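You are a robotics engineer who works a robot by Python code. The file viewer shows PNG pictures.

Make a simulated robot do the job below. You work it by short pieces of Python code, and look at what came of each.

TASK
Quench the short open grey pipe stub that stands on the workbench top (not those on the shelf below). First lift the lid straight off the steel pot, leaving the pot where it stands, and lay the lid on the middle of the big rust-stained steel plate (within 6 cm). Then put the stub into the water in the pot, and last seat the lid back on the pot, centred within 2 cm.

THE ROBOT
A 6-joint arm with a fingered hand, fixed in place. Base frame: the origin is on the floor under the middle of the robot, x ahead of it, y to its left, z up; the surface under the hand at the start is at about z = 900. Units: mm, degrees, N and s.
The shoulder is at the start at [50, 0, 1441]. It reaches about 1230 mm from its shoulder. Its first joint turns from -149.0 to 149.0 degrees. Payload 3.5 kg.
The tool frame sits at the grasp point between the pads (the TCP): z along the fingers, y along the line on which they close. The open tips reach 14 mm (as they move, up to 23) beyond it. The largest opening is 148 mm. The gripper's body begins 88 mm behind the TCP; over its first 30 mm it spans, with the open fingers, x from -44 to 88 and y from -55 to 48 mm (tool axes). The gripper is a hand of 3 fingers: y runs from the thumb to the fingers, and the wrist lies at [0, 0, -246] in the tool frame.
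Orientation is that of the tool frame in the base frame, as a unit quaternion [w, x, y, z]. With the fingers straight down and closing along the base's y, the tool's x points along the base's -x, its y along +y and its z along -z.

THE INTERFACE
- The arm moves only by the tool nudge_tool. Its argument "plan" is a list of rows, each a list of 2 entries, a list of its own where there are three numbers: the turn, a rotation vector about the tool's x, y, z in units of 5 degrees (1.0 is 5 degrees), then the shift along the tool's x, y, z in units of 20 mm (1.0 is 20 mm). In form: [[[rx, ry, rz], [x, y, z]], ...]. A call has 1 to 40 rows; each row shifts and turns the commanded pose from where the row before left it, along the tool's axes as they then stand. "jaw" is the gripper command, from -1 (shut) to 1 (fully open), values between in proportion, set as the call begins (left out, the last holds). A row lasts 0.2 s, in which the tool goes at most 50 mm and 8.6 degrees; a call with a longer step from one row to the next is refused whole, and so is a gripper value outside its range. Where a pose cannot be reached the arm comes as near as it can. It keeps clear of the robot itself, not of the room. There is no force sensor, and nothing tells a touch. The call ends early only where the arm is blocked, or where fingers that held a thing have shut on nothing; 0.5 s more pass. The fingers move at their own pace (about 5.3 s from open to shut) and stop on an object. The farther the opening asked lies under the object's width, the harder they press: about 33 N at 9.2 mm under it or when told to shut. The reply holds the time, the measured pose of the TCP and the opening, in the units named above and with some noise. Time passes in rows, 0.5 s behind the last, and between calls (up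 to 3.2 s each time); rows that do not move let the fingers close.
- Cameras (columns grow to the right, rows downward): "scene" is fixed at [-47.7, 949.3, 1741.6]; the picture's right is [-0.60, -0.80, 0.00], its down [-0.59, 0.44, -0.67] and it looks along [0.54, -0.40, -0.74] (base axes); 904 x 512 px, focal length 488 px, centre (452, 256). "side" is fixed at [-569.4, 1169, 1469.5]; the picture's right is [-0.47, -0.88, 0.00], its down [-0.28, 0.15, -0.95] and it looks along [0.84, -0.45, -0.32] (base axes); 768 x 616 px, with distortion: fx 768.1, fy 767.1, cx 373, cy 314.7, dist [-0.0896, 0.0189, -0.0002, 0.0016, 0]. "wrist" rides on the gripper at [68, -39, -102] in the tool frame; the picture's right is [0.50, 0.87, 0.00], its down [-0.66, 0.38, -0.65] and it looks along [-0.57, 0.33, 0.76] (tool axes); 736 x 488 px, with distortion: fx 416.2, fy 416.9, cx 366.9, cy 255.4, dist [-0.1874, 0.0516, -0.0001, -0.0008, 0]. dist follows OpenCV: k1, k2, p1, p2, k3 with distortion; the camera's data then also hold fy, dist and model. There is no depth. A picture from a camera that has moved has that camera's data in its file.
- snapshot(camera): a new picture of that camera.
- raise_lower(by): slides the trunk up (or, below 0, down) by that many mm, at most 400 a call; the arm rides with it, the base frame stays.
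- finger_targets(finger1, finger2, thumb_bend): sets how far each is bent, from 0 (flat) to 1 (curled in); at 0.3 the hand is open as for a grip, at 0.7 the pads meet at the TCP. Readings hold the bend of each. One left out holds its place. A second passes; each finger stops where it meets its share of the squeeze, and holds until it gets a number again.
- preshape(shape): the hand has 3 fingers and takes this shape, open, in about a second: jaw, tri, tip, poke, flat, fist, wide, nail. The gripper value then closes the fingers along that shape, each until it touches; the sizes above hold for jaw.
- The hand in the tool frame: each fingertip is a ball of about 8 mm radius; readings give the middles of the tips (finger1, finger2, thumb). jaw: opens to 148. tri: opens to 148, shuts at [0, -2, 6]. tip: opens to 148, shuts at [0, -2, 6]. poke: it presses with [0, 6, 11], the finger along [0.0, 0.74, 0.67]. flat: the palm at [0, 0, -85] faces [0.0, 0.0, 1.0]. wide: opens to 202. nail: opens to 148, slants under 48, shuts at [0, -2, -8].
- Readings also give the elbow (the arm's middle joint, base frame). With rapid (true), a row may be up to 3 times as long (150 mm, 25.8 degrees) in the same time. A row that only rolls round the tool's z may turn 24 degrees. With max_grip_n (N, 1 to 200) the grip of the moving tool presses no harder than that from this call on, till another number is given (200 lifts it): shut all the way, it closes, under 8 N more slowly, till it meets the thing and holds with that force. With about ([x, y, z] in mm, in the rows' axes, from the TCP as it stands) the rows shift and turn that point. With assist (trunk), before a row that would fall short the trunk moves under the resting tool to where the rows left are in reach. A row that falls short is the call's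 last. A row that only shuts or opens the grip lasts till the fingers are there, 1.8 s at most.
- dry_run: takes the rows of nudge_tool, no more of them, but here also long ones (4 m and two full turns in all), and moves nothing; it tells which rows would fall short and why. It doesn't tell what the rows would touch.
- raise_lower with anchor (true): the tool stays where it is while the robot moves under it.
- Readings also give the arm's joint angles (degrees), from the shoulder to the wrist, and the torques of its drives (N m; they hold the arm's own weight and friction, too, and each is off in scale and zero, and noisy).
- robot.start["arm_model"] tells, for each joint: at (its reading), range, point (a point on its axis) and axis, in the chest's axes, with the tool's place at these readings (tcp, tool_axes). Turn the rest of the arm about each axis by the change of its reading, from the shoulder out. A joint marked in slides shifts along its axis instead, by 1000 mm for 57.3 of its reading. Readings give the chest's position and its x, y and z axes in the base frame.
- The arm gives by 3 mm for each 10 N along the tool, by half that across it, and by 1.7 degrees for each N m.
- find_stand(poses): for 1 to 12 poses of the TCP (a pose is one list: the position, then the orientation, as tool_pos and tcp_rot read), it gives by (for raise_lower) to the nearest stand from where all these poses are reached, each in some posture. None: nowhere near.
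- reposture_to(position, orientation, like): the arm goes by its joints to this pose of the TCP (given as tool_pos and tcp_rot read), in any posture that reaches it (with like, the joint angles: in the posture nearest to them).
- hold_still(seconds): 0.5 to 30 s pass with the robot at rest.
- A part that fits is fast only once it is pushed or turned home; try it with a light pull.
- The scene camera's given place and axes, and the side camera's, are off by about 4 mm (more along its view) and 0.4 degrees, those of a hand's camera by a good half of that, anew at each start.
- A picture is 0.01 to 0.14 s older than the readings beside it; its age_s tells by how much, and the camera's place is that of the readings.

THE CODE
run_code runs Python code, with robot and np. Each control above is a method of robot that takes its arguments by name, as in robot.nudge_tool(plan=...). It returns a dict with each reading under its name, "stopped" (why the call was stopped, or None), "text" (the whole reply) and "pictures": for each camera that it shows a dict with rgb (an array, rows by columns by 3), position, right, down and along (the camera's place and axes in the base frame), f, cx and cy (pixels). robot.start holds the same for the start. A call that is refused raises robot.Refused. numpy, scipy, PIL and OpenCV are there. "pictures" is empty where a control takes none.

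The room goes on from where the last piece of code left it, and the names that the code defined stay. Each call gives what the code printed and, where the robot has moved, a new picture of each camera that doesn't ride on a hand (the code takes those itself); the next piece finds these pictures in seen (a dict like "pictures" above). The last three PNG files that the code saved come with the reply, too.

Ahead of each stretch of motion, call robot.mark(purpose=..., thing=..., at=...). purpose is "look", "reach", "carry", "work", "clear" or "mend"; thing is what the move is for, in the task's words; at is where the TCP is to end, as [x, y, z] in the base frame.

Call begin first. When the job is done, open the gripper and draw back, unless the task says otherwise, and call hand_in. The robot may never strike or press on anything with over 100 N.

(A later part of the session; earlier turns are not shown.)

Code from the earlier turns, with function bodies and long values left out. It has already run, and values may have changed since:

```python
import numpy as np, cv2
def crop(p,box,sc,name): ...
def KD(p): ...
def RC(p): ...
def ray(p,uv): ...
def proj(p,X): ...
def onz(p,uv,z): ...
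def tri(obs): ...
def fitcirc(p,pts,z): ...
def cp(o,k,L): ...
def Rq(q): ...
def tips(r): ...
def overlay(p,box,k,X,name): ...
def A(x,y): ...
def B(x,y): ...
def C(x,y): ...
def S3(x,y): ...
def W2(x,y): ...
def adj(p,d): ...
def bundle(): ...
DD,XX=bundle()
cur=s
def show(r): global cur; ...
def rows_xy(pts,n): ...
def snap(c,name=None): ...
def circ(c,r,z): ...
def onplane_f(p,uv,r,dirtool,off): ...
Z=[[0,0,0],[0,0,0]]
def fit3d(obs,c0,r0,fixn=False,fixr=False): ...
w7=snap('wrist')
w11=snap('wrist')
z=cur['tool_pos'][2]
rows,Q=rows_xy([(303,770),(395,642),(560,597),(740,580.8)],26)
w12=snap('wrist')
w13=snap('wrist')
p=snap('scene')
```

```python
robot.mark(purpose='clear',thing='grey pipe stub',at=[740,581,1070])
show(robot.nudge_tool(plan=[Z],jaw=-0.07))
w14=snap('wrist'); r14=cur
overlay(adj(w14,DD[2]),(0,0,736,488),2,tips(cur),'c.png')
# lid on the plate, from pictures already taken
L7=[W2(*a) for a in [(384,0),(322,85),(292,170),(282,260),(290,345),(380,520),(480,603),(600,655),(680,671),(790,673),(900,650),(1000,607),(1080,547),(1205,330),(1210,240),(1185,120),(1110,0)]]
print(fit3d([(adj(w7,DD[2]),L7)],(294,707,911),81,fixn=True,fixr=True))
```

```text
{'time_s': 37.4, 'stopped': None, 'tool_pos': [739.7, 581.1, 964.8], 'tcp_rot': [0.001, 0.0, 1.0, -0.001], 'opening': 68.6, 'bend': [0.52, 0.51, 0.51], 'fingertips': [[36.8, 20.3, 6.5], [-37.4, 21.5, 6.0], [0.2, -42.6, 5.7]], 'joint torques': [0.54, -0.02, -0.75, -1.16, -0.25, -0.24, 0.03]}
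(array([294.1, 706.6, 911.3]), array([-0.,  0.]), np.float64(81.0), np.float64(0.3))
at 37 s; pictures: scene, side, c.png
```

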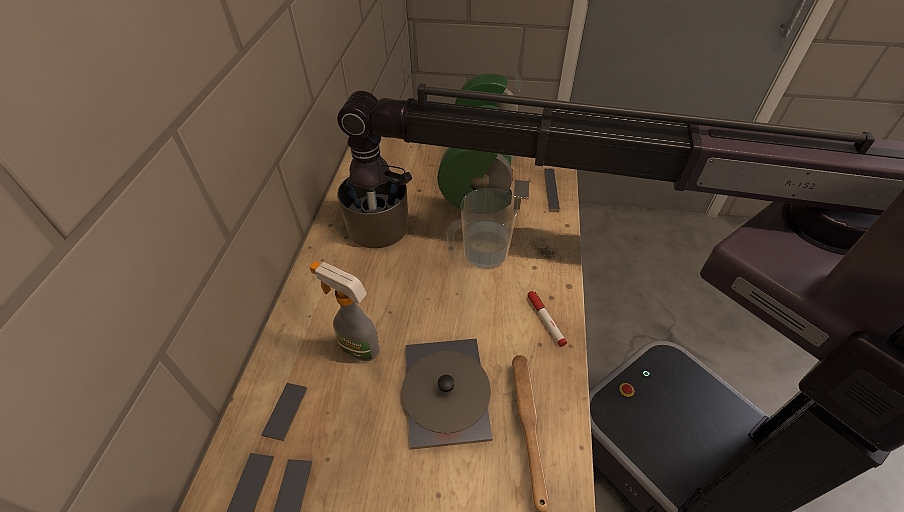

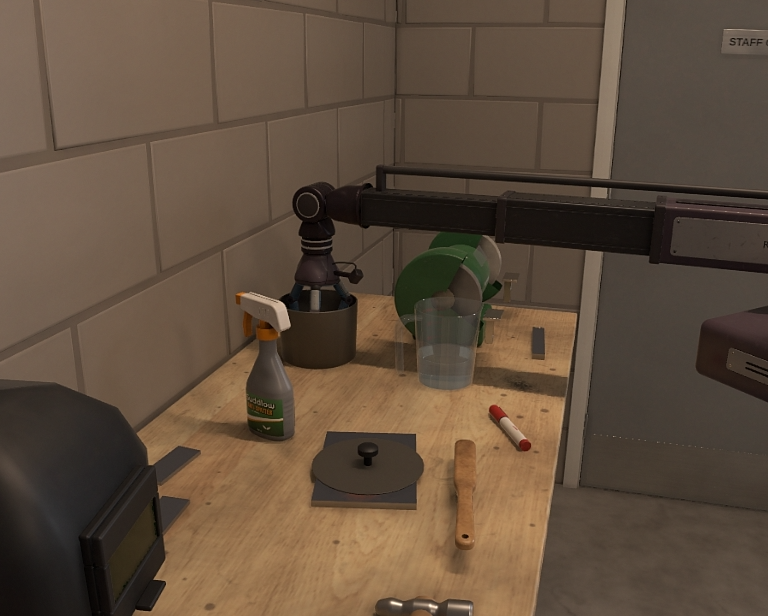

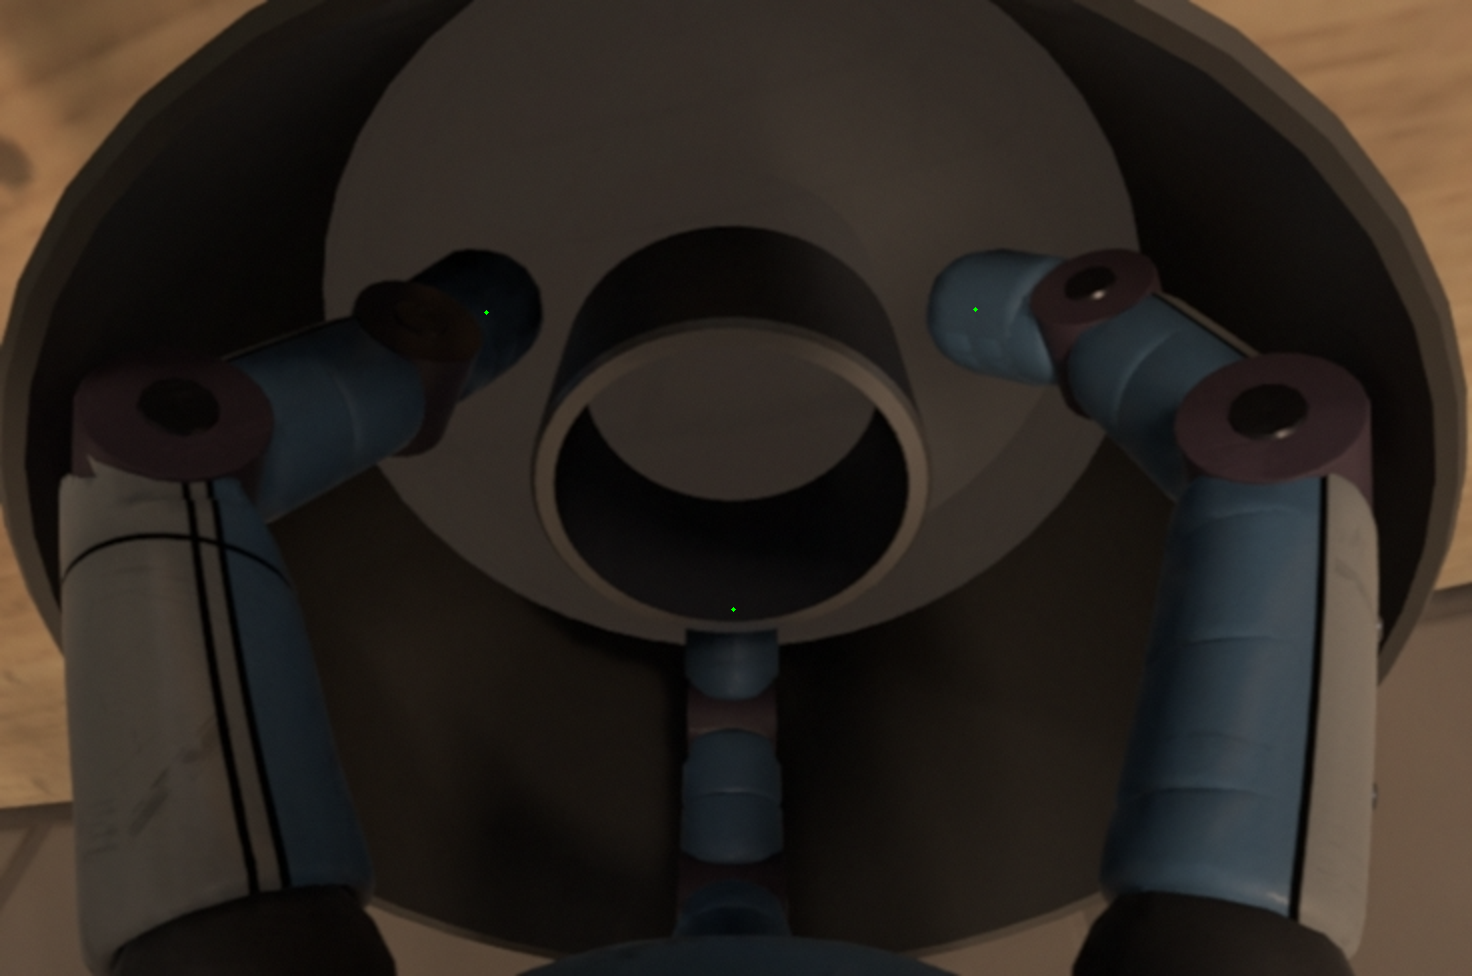

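```python
show(robot.raise_lower(by=100))
w15=snap('wrist'); r15=cur
overlay(adj(w15,DD[2]),(0,0,736,488),2,np.vstack([tips(cur),circ((739.7,581),77.7,1015)]),'c.png')
p=snap('scene'); overlay(adj(p,DD[0]),(320,130,430,260),7,circ((739.2,581.5),77.7,1015)[::2],'a.png')
```

```text
{'time_s': 39.0, 'stopped': None, 'tool_pos': [739.4, 579.4, 1064.6], 'tcp_rot': [0.001, 0.0, 1.0, 0.0], 'opening': 68.9, 'bend': [0.52, 0.51, 0.51], 'fingertips': [[36.8, 20.3, 6.5], [-37.4, 21.5, 6.0], [0.2, -42.6, 5.7]], 'joint torques': [-0.06, -0.02, 0.09, 0.07, 0.01, -0.02, 0.0]}
at 39 s; pictures: scene, side, c.png, a.png
```

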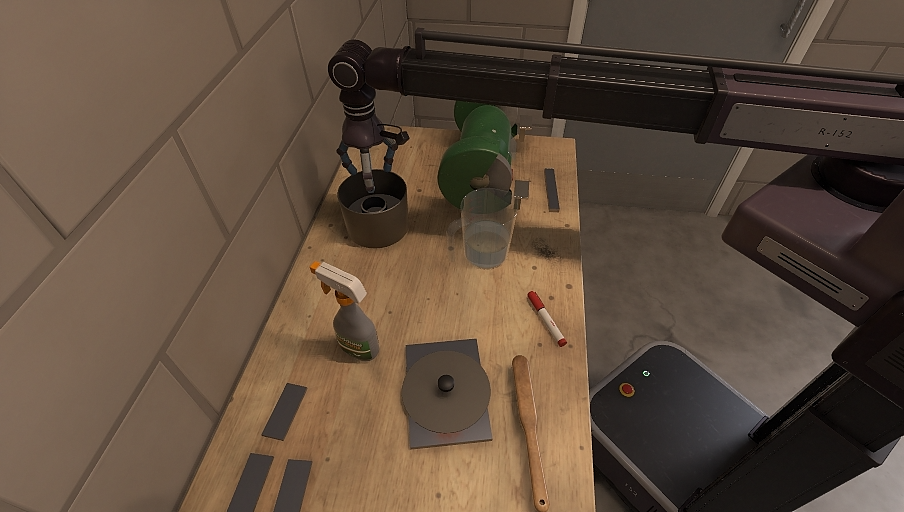

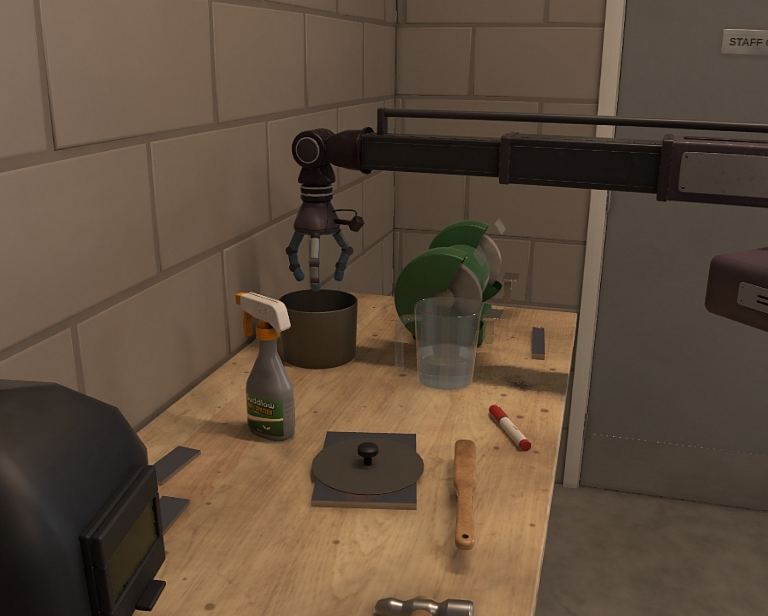

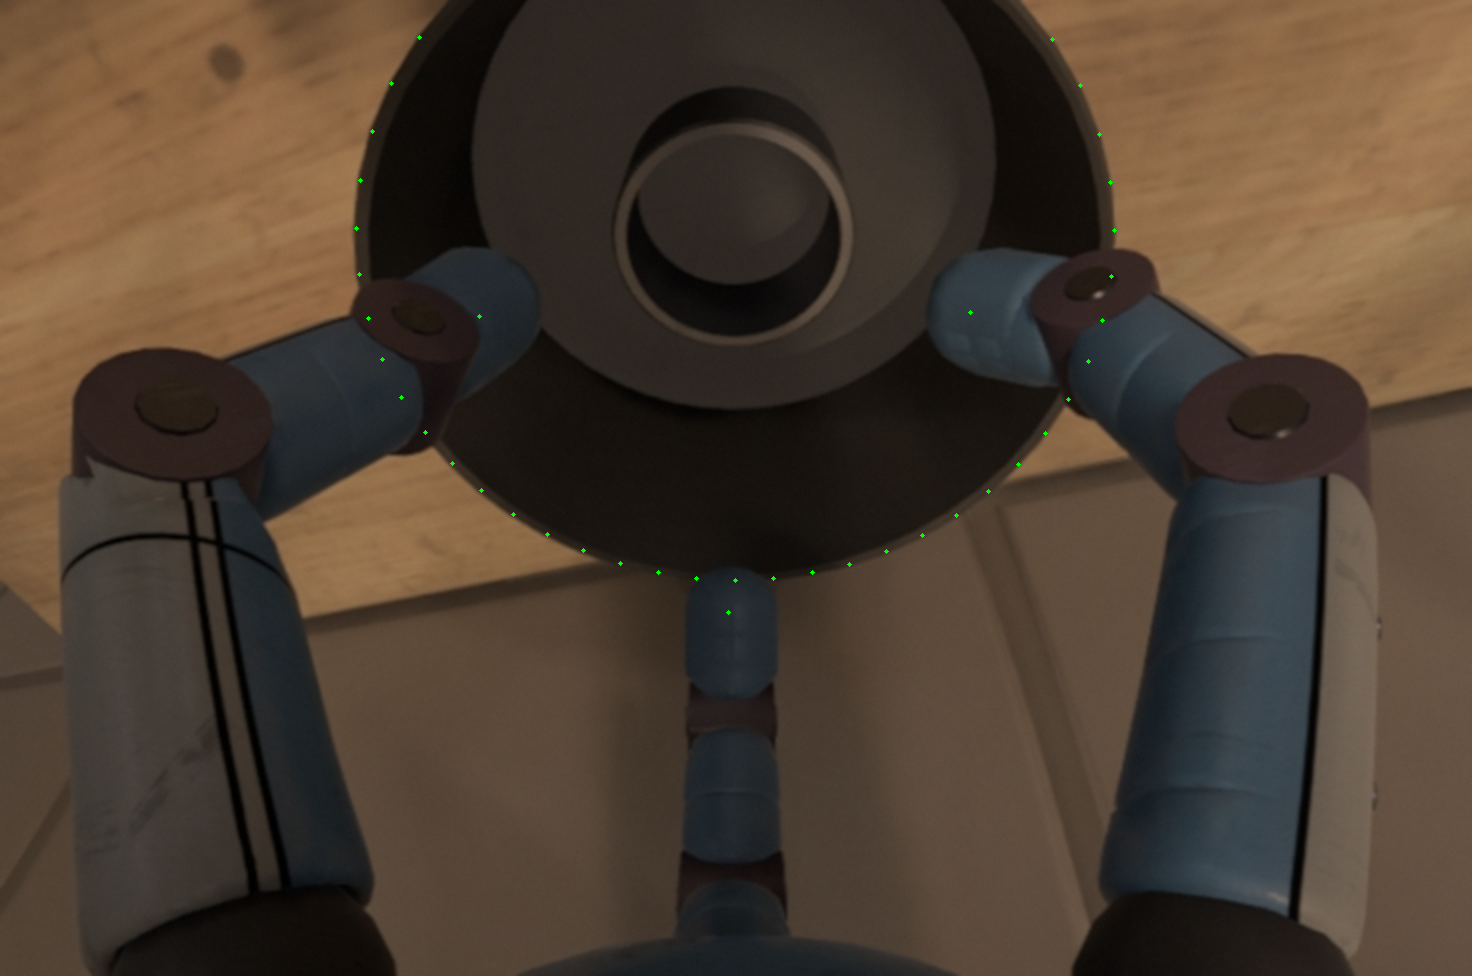

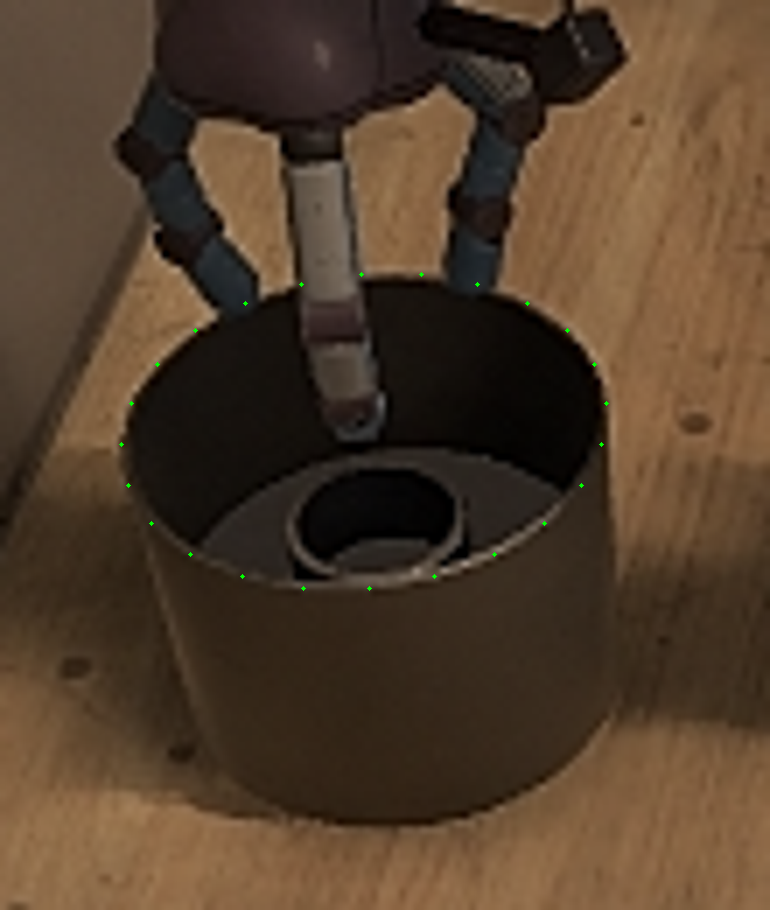

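```python
rows,Q=rows_xy([(540,597),(390,643),(294.1,706.6)],17)
print('clear of spray',np.linalg.norm(Q-[436,770],axis=1).min(), 'max step',np.linalg.norm(np.diff(Q,axis=0),axis=1).max())
robot.mark(purpose='reach',thing='lid of the steel pot',at=[294,706.6,931])
show(robot.nudge_tool(plan=rows,jaw=-0.22))
assert cur['stopped'] is None and np.linalg.norm(np.array(cur['tool_pos'][:2])-[294.1,706.6])<5
show(robot.raise_lower(by=931-cur['tool_pos'][2]))
w16=snap('wrist'); r16=cur
overlay(adj(w16,DD[2]),(0,0,736,488),2,np.vstack([tips(cur),circ(cur['tool_pos'],81,911.3),circ(cur['tool_pos'],15,934.5)[::2]]),'c.png')
```

```text
clear of spray 133.41553696463734 max step 43.94846701426209
{'time_s': 43.2, 'stopped': None, 'tool_pos': [291.6, 706.9, 1063.8], 'tcp_rot': [0.001, 0.0, 1.0, 0.0], 'opening': 58.0, 'bend': [0.55, 0.54, 0.54], 'fingertips': [[32.0, 17.8, 5.9], [-32.7, 17.7, 5.9], [0.1, -36.6, 5.7]], 'joint torques': [0.43, -0.01, -0.14, -0.18, 0.03, -0.03, -0.01]}
{'time_s': 45.2, 'stopped': None, 'tool_pos': [293.6, 708.2, 932.4], 'tcp_rot': [0.001, 0.0, 1.0, 0.0], 'opening': 58.0, 'bend': [0.55, 0.54, 0.54], 'fingertips': [[32.0, 17.8, 5.9], [-32.7, 17.7, 5.9], [0.1, -36.6, 5.7]], 'joint torques': [0.01, -0.02, 0.11, 0.15, 0.02, -0.05, 0.02]}
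at 45 s; pictures: scene, side, c.png
```

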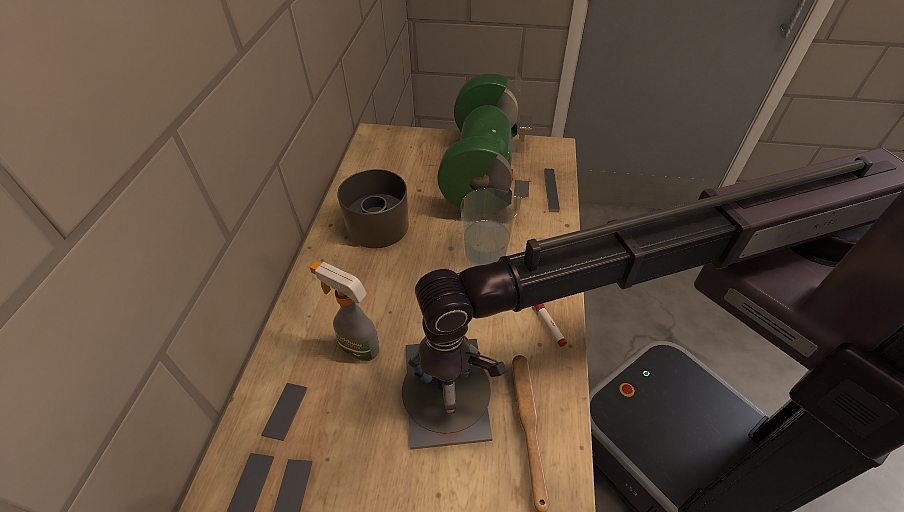

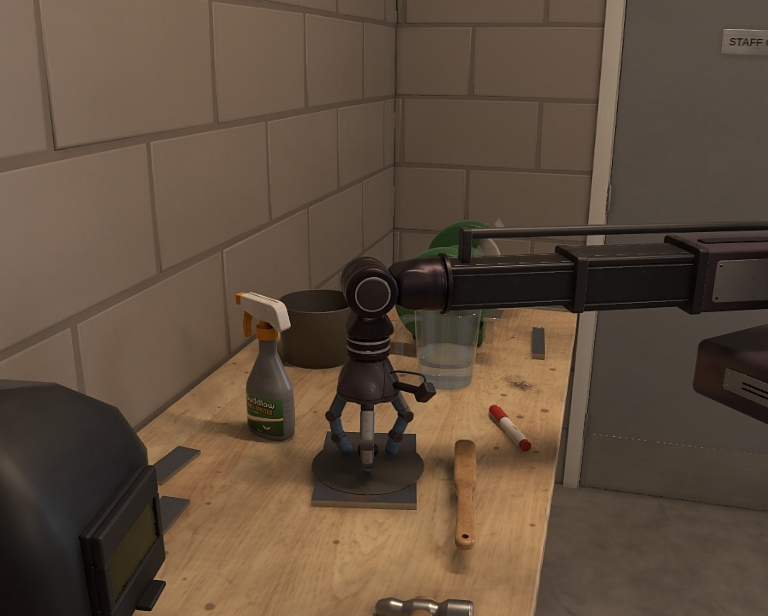

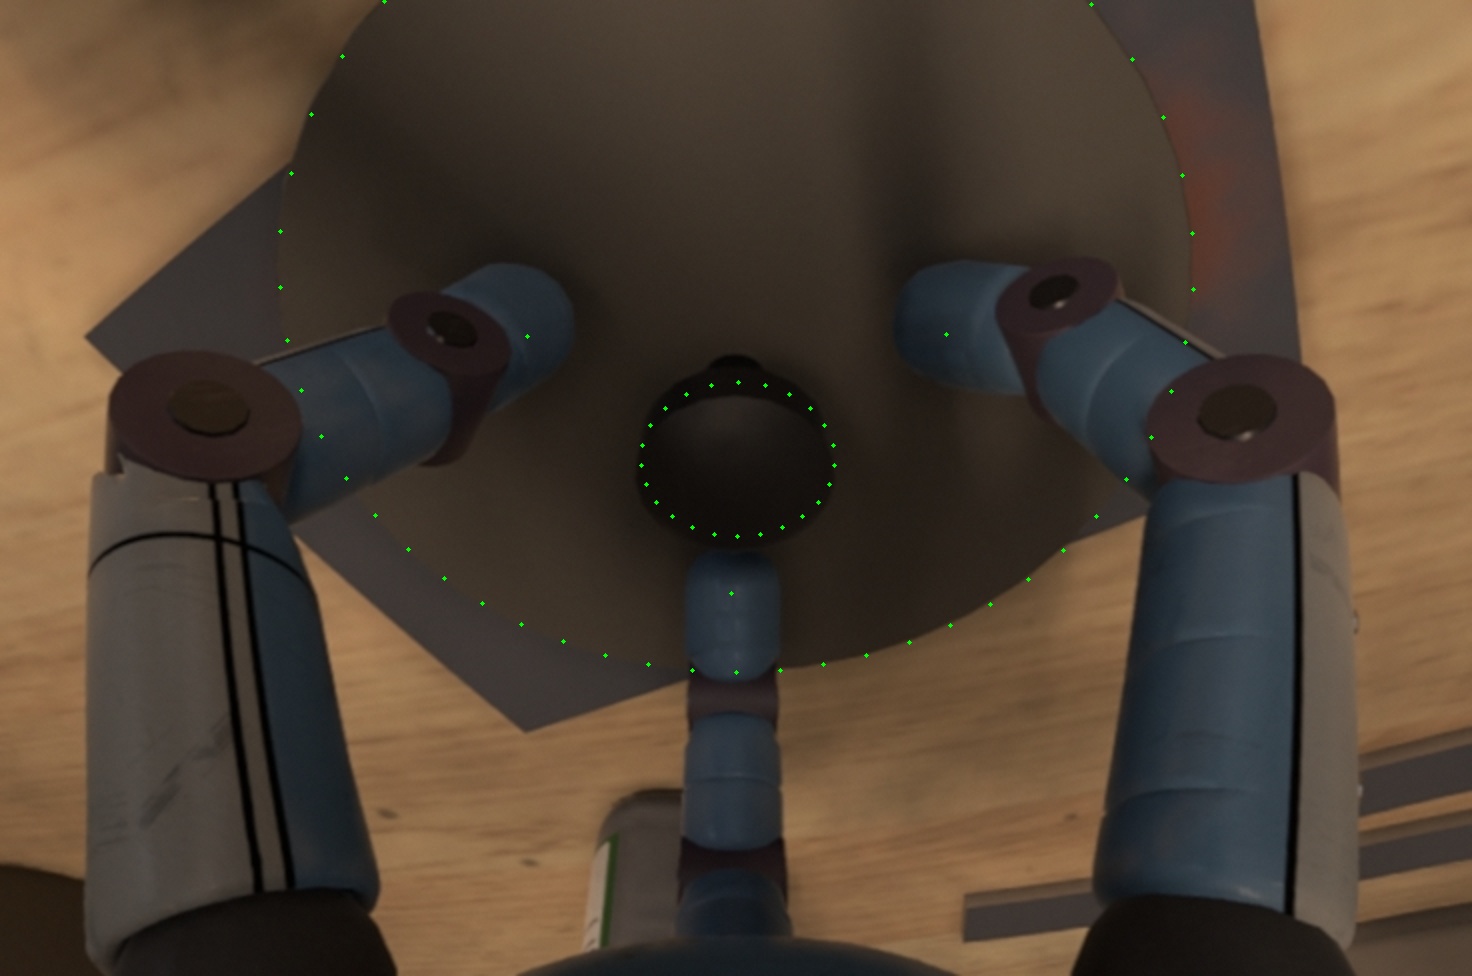

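```python
show(robot.nudge_tool(plan=[Z],jaw=-1,max_grip_n=20))
assert 10<cur['opening']<35
robot.mark(purpose='carry',thing='lid of the steel pot',at=[740,581,1034])
show(robot.raise_lower(by=155))
w17=snap('wrist'); r17=cur
z=cur['tool_pos'][2]
overlay(adj(w17,DD[2]),(0,0,736,488),2,tips(cur),'c.png')
sd17=snap('side'); overlay(adj(sd17,DD[1]),(290,290,450,410),7,tips(cur),'b.png')
sc17=snap('scene'); overlay(adj(sc17,DD[0]),(380,280,520,400),7,tips(cur),'a.png')
```

```text
{'time_s': 47.6, 'stopped': None, 'tool_pos': [293.6, 708.4, 932.4], 'tcp_rot': [0.001, 0.0, 1.0, 0.0], 'opening': 19.8, 'bend': [0.68, 0.7, 0.65], 'fingertips': [[12.6, 7.2, 2.6], [-9.4, 5.1, 2.9], [-0.4, -12.6, 2.9]], 'joint torques': [0.01, -0.02, -0.07, -0.1, 0.02, -0.03, 0.0]}
{'time_s': 49.9, 'stopped': None, 'tool_pos': [293.7, 708.4, 1087.4], 'tcp_rot': [0.001, 0.0, 1.0, 0.0], 'opening': 19.5, 'bend': [0.69, 0.7, 0.65], 'fingertips': [[12.1, 5.9, 3.0], [-8.7, 5.9, 2.9], [-0.2, -11.3, 1.8]], 'joint torques': [-0.11, -0.02, 0.18, 0.21, 0.03, -0.02, 0.0]}
at 50 s; pictures: scene, side, c.png, b.png, a.png
```

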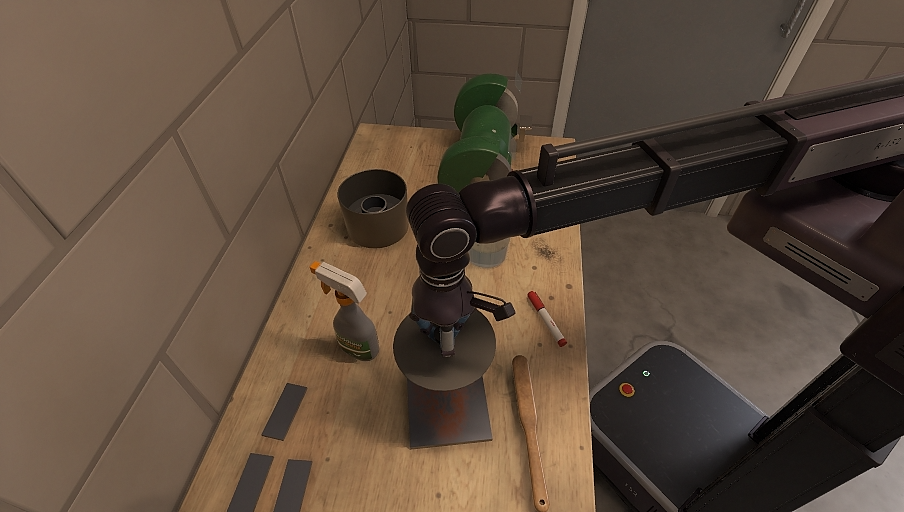

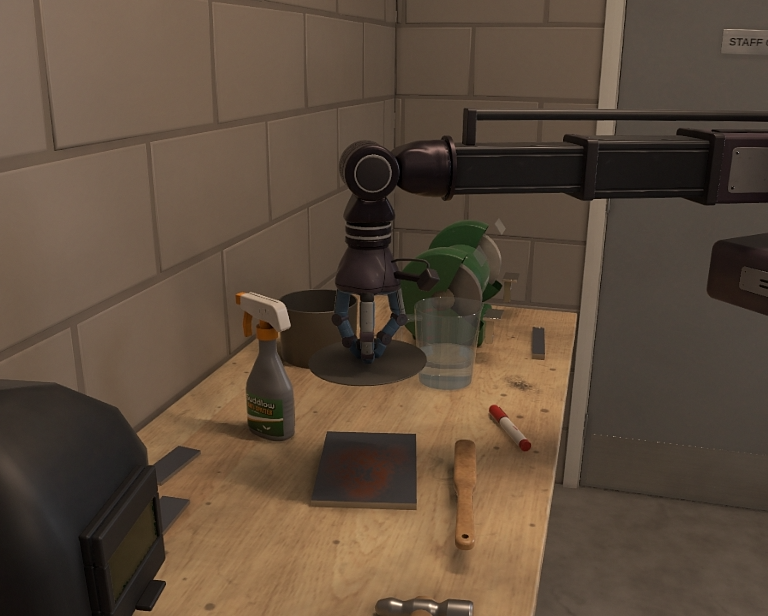

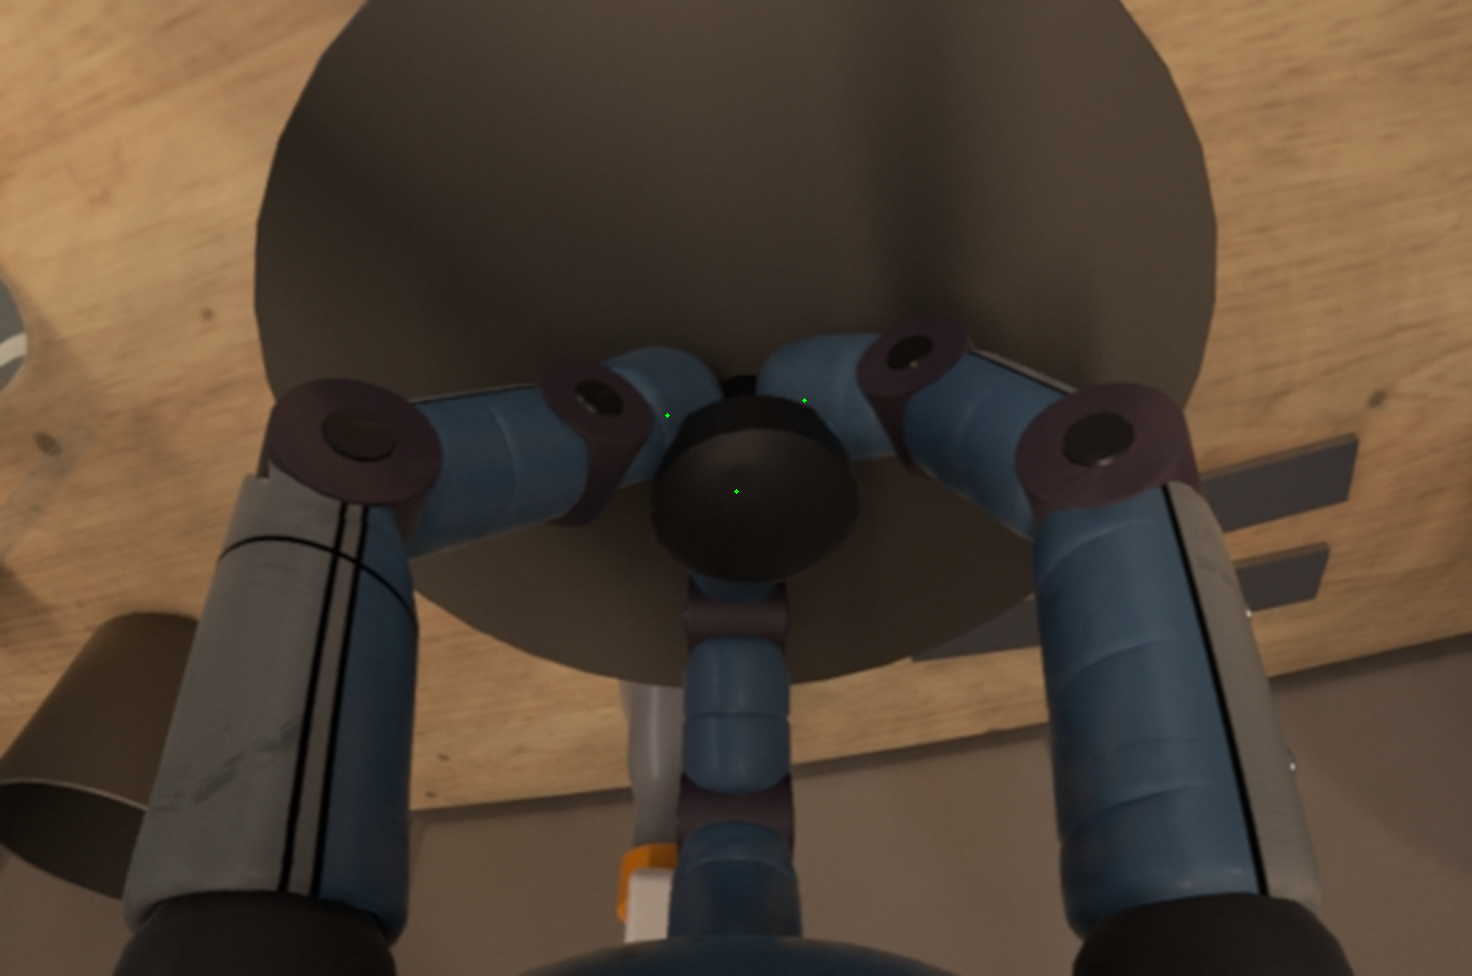

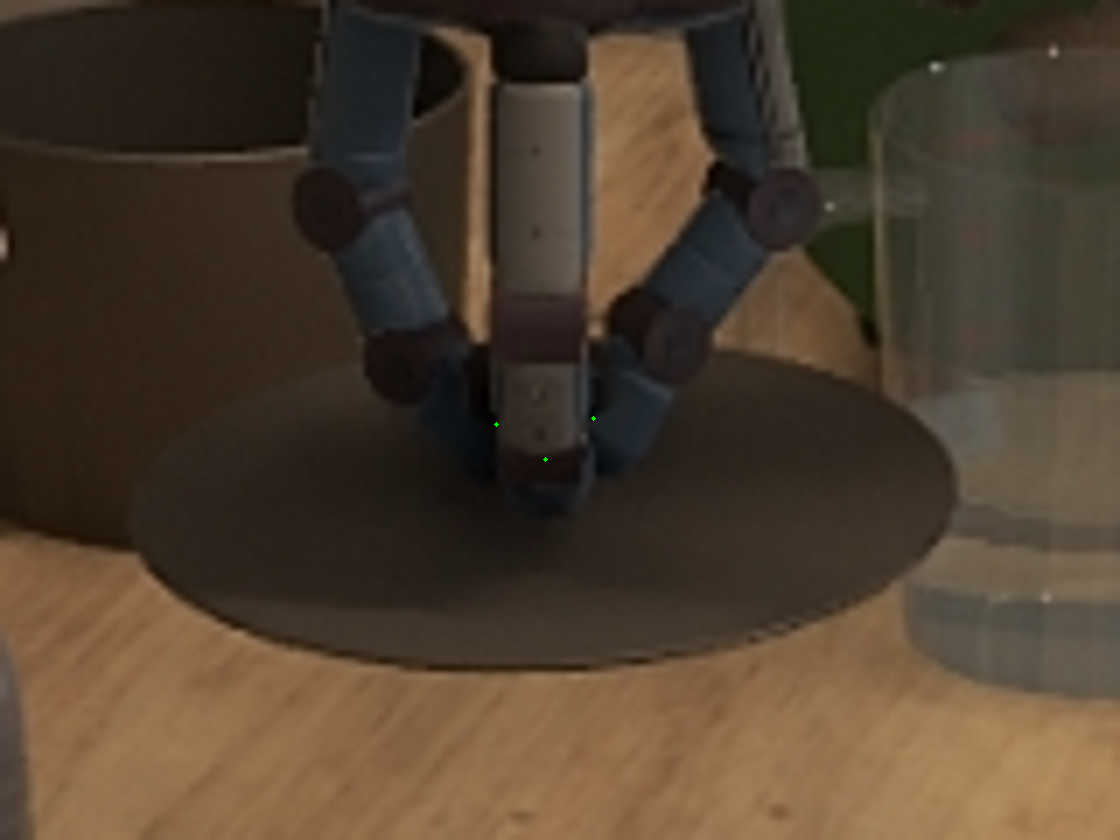

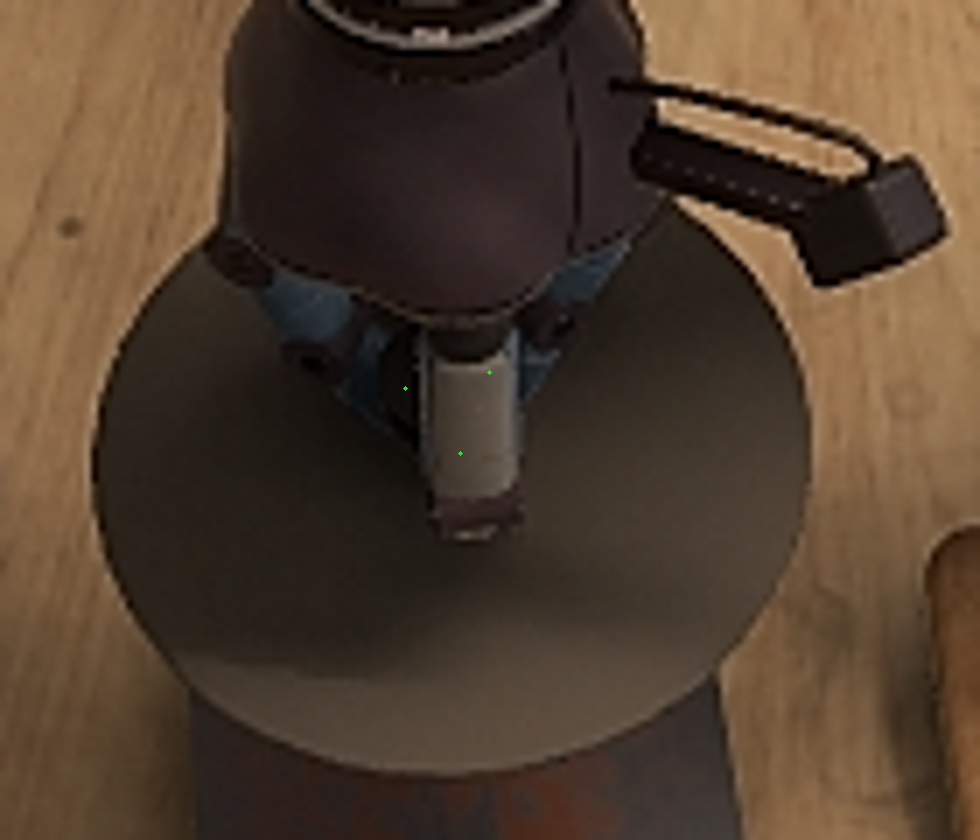

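```python
L_w=[W2(*a) for a in [(366,0),(320,62),(280,135),(258,220),(254,300),(270,400),(420,602),(550,664),(680,686),(795,684),(910,657),(1030,594),(1188,408),(1215,300),(1216,225),(1200,140),(1168,68),(1120,0)]]
L_sd=cp((290,290),7,[(130,515),(200,425),(340,365),(730,352),(880,400),(958,495),(900,580),(740,647),(530,672),(330,652),(190,595)])
L_sc=cp((380,280),7,[(205,238),(125,335),(92,470),(125,600),(250,730),(440,777),(640,730),(760,620),(812,450),(770,305),(675,203)])
c,tl,rr,e=fit3d([(adj(w17,DD[2]),L_w),(adj(sd17,DD[1]),L_sd),(adj(sc17,DD[0]),L_sc)],(294,708,1073),81)
off=c-cur['tool_pos']; print(c,tl,rr,e,off)
assert np.linalg.norm(off[:2])<5
tgt=np.array([739.8,580.8])-off[:2]
rows,Q=rows_xy([(385,633),(540,590),tgt],20)
print('clear of spray',np.linalg.norm(Q-[436,770],axis=1).min(), tgt)
robot.mark(purpose='carry',thing='lid of the steel pot',at=[float(tgt[0]),float(tgt[1]),1033])
show(robot.nudge_tool(plan=rows))
w18=snap('wrist'); r18=cur
overlay(adj(w18,DD[2]),(0,0,736,488),2,tips(cur),'c.png')
z=cur['tool_pos'][2]+off[2]
X=np.vstack([circ((739.5,581.2),77.7,1015)[::2],circ((739.5,581.2),81,z)[::2]])
overlay(adj(snap('side'),DD[1]),(265,220,375,380),7,X,'b.png')
overlay(adj(snap('scene'),DD[0]),(320,120,430,260),7,X,'a.png')
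```

```text
[ 291.4  709.7 1073.4] [-2.2 -0.9] 80.8 1.8 [ -2.3   1.3 -14. ]
clear of spray 141.88009445744822 [742.1 579.5]
{'time_s': 54.4, 'stopped': None, 'tool_pos': [741.1, 578.2, 1087.1], 'tcp_rot': [0.001, 0.0, 1.0, 0.0], 'opening': 19.2, 'bend': [0.69, 0.7, 0.66], 'fingertips': [[11.1, 5.4, 3.3], [-8.7, 5.9, 2.9], [0.2, -10.9, 2.9]], 'joint torques': [0.06, -0.02, -0.14, -0.31, -0.02, 0.0, 0.0]}
at 54 s; pictures: scene, side, c.png, b.png, a.png
```

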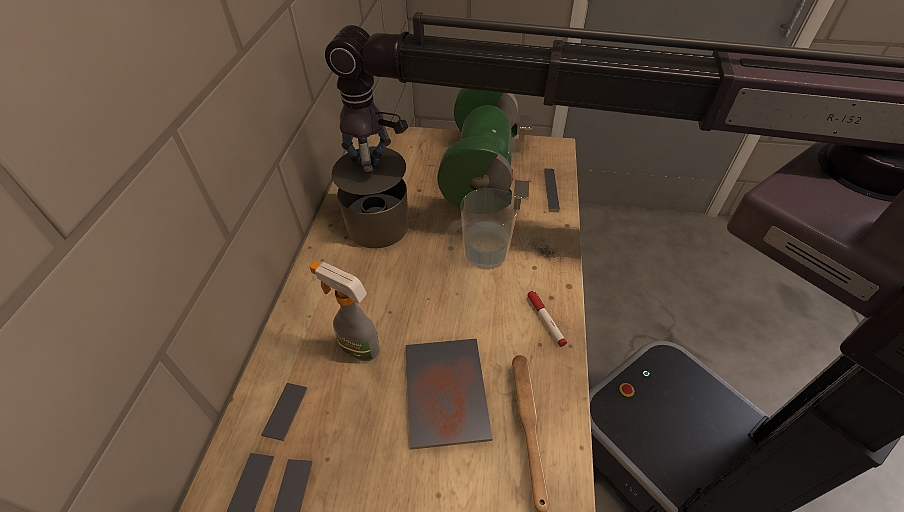

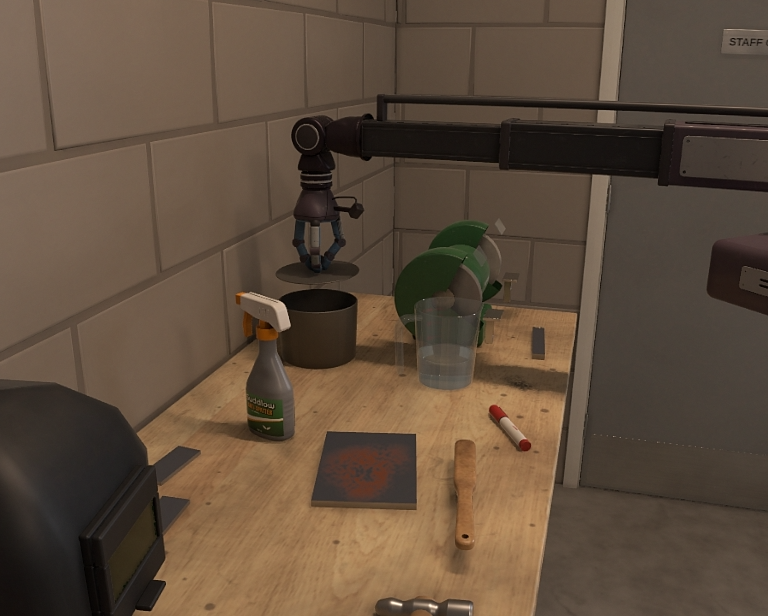

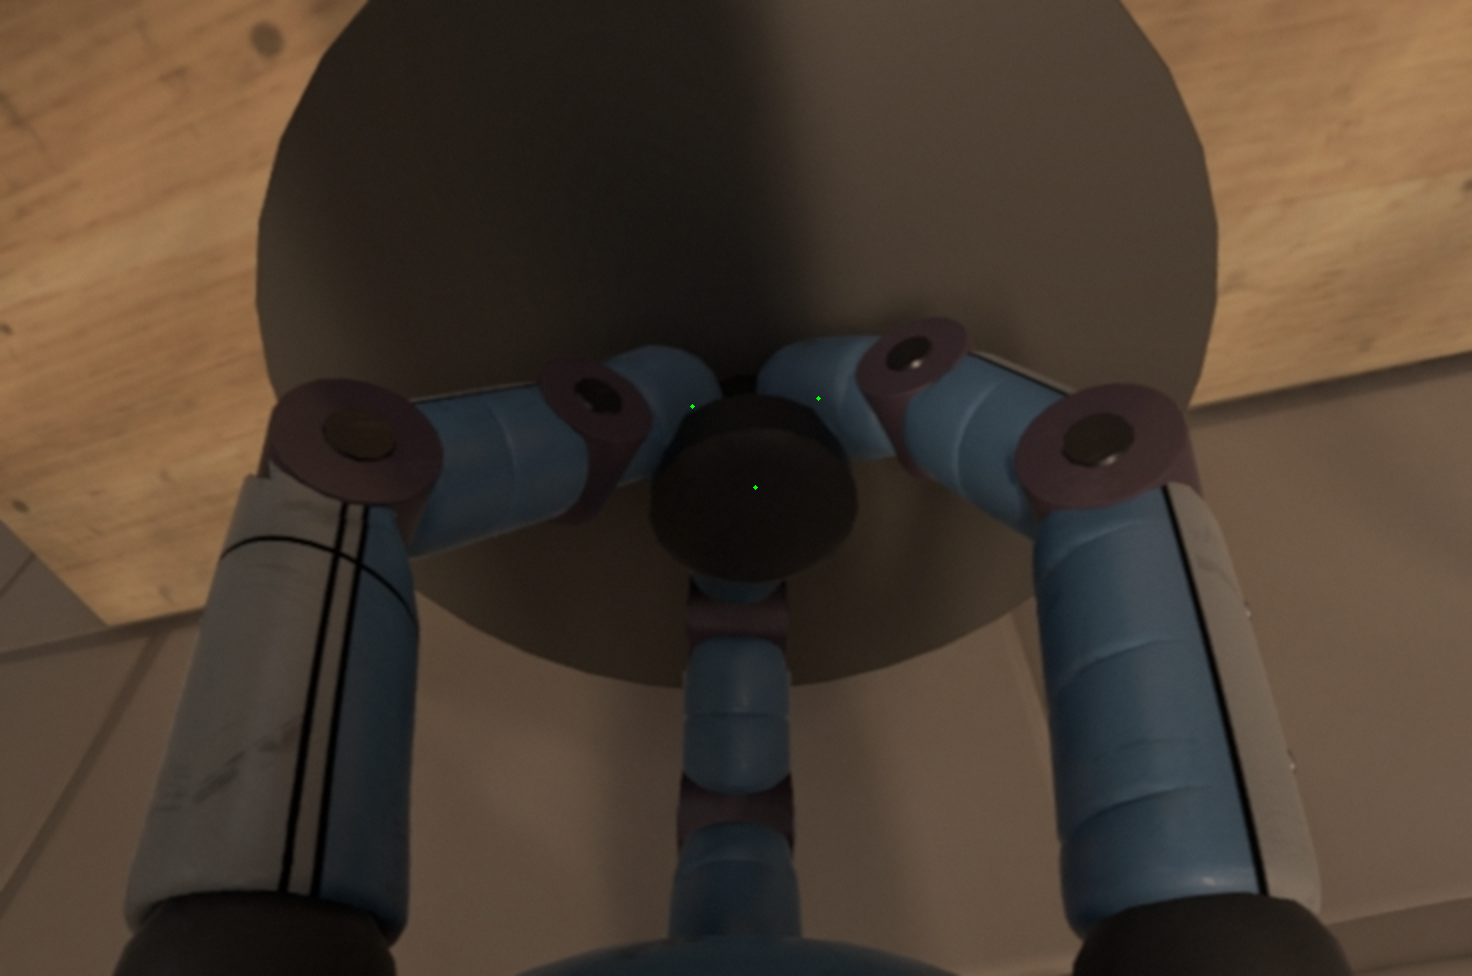

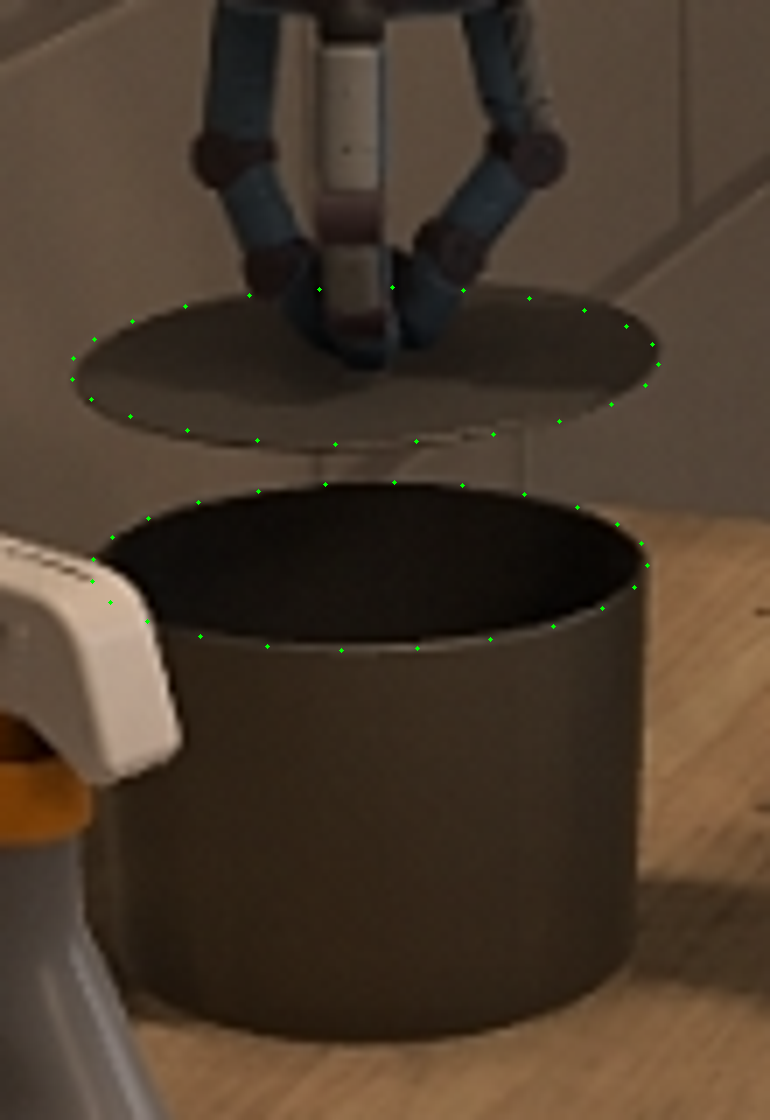

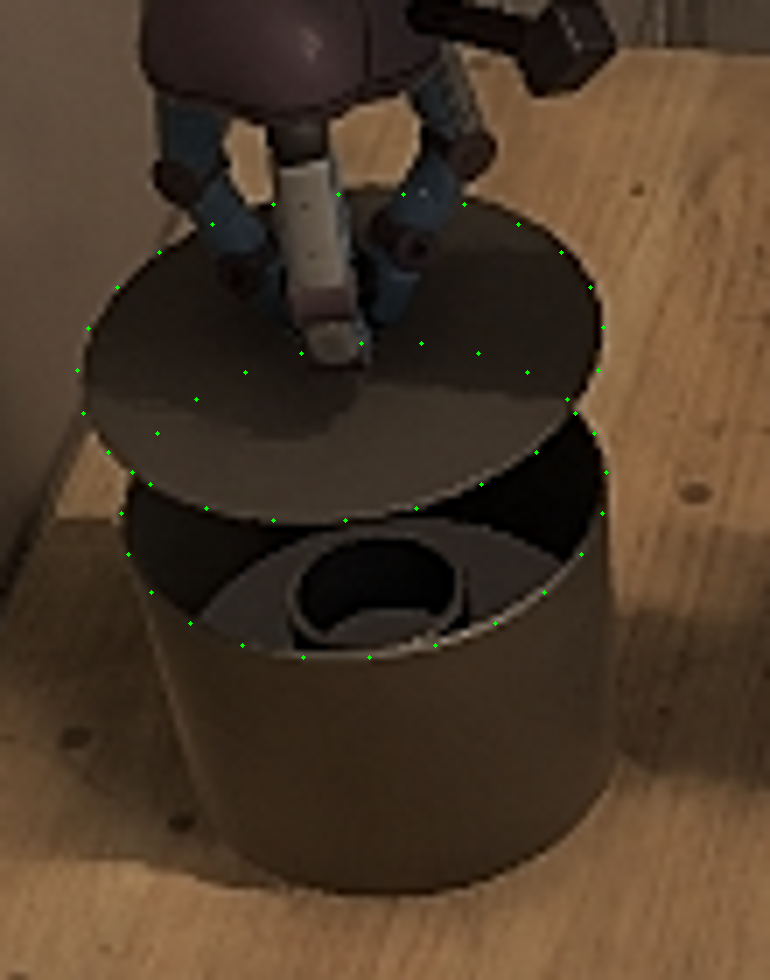

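```python
show(robot.raise_lower(by=1033-cur['tool_pos'][2]))
assert cur['stopped'] is None and abs(cur['tool_pos'][2]-1033)<3
robot.mark(purpose='clear',thing='lid of the steel pot',at=[741,579,1175])
show(robot.nudge_tool(plan=[Z],jaw=-0.1))
w19=snap('wrist'); r19=cur
overlay(adj(w19,DD[2]),(0,0,736,488),2,np.vstack([tips(cur),circ((740,580.6),81,1015.8)]),'c.png')
X=circ((740,580.6),81,1015.8)[::2]
overlay(adj(snap('side'),DD[1]),(265,220,375,380),7,X,'b.png')
```

```text
{'time_s': 55.8, 'stopped': None, 'tool_pos': [742.4, 579.4, 1033.3], 'tcp_rot': [0.001, 0.0, 1.0, 0.0], 'opening': 19.2, 'bend': [0.69, 0.7, 0.66], 'fingertips': [[11.1, 5.4, 3.3], [-8.7, 5.9, 2.9], [0.2, -10.9, 2.9]], 'joint torques': [0.03, -0.03, -0.23, -0.34, 0.01, -0.03, -0.01]}
{'time_s': 57.3, 'stopped': None, 'tool_pos': [742.1, 579.4, 1033.5], 'tcp_rot': [0.001, 0.0, 1.0, 0.0], 'opening': 66.2, 'bend': [0.52, 0.52, 0.52], 'fingertips': [[35.3, 20.4, 6.1], [-35.1, 21.3, 5.2], [-0.8, -40.7, 5.7]], 'joint torques': [0.18, -0.02, -0.25, -0.41, -0.1, 0.01, 0.0]}
at 57 s; pictures: scene, side, c.png, b.png
```

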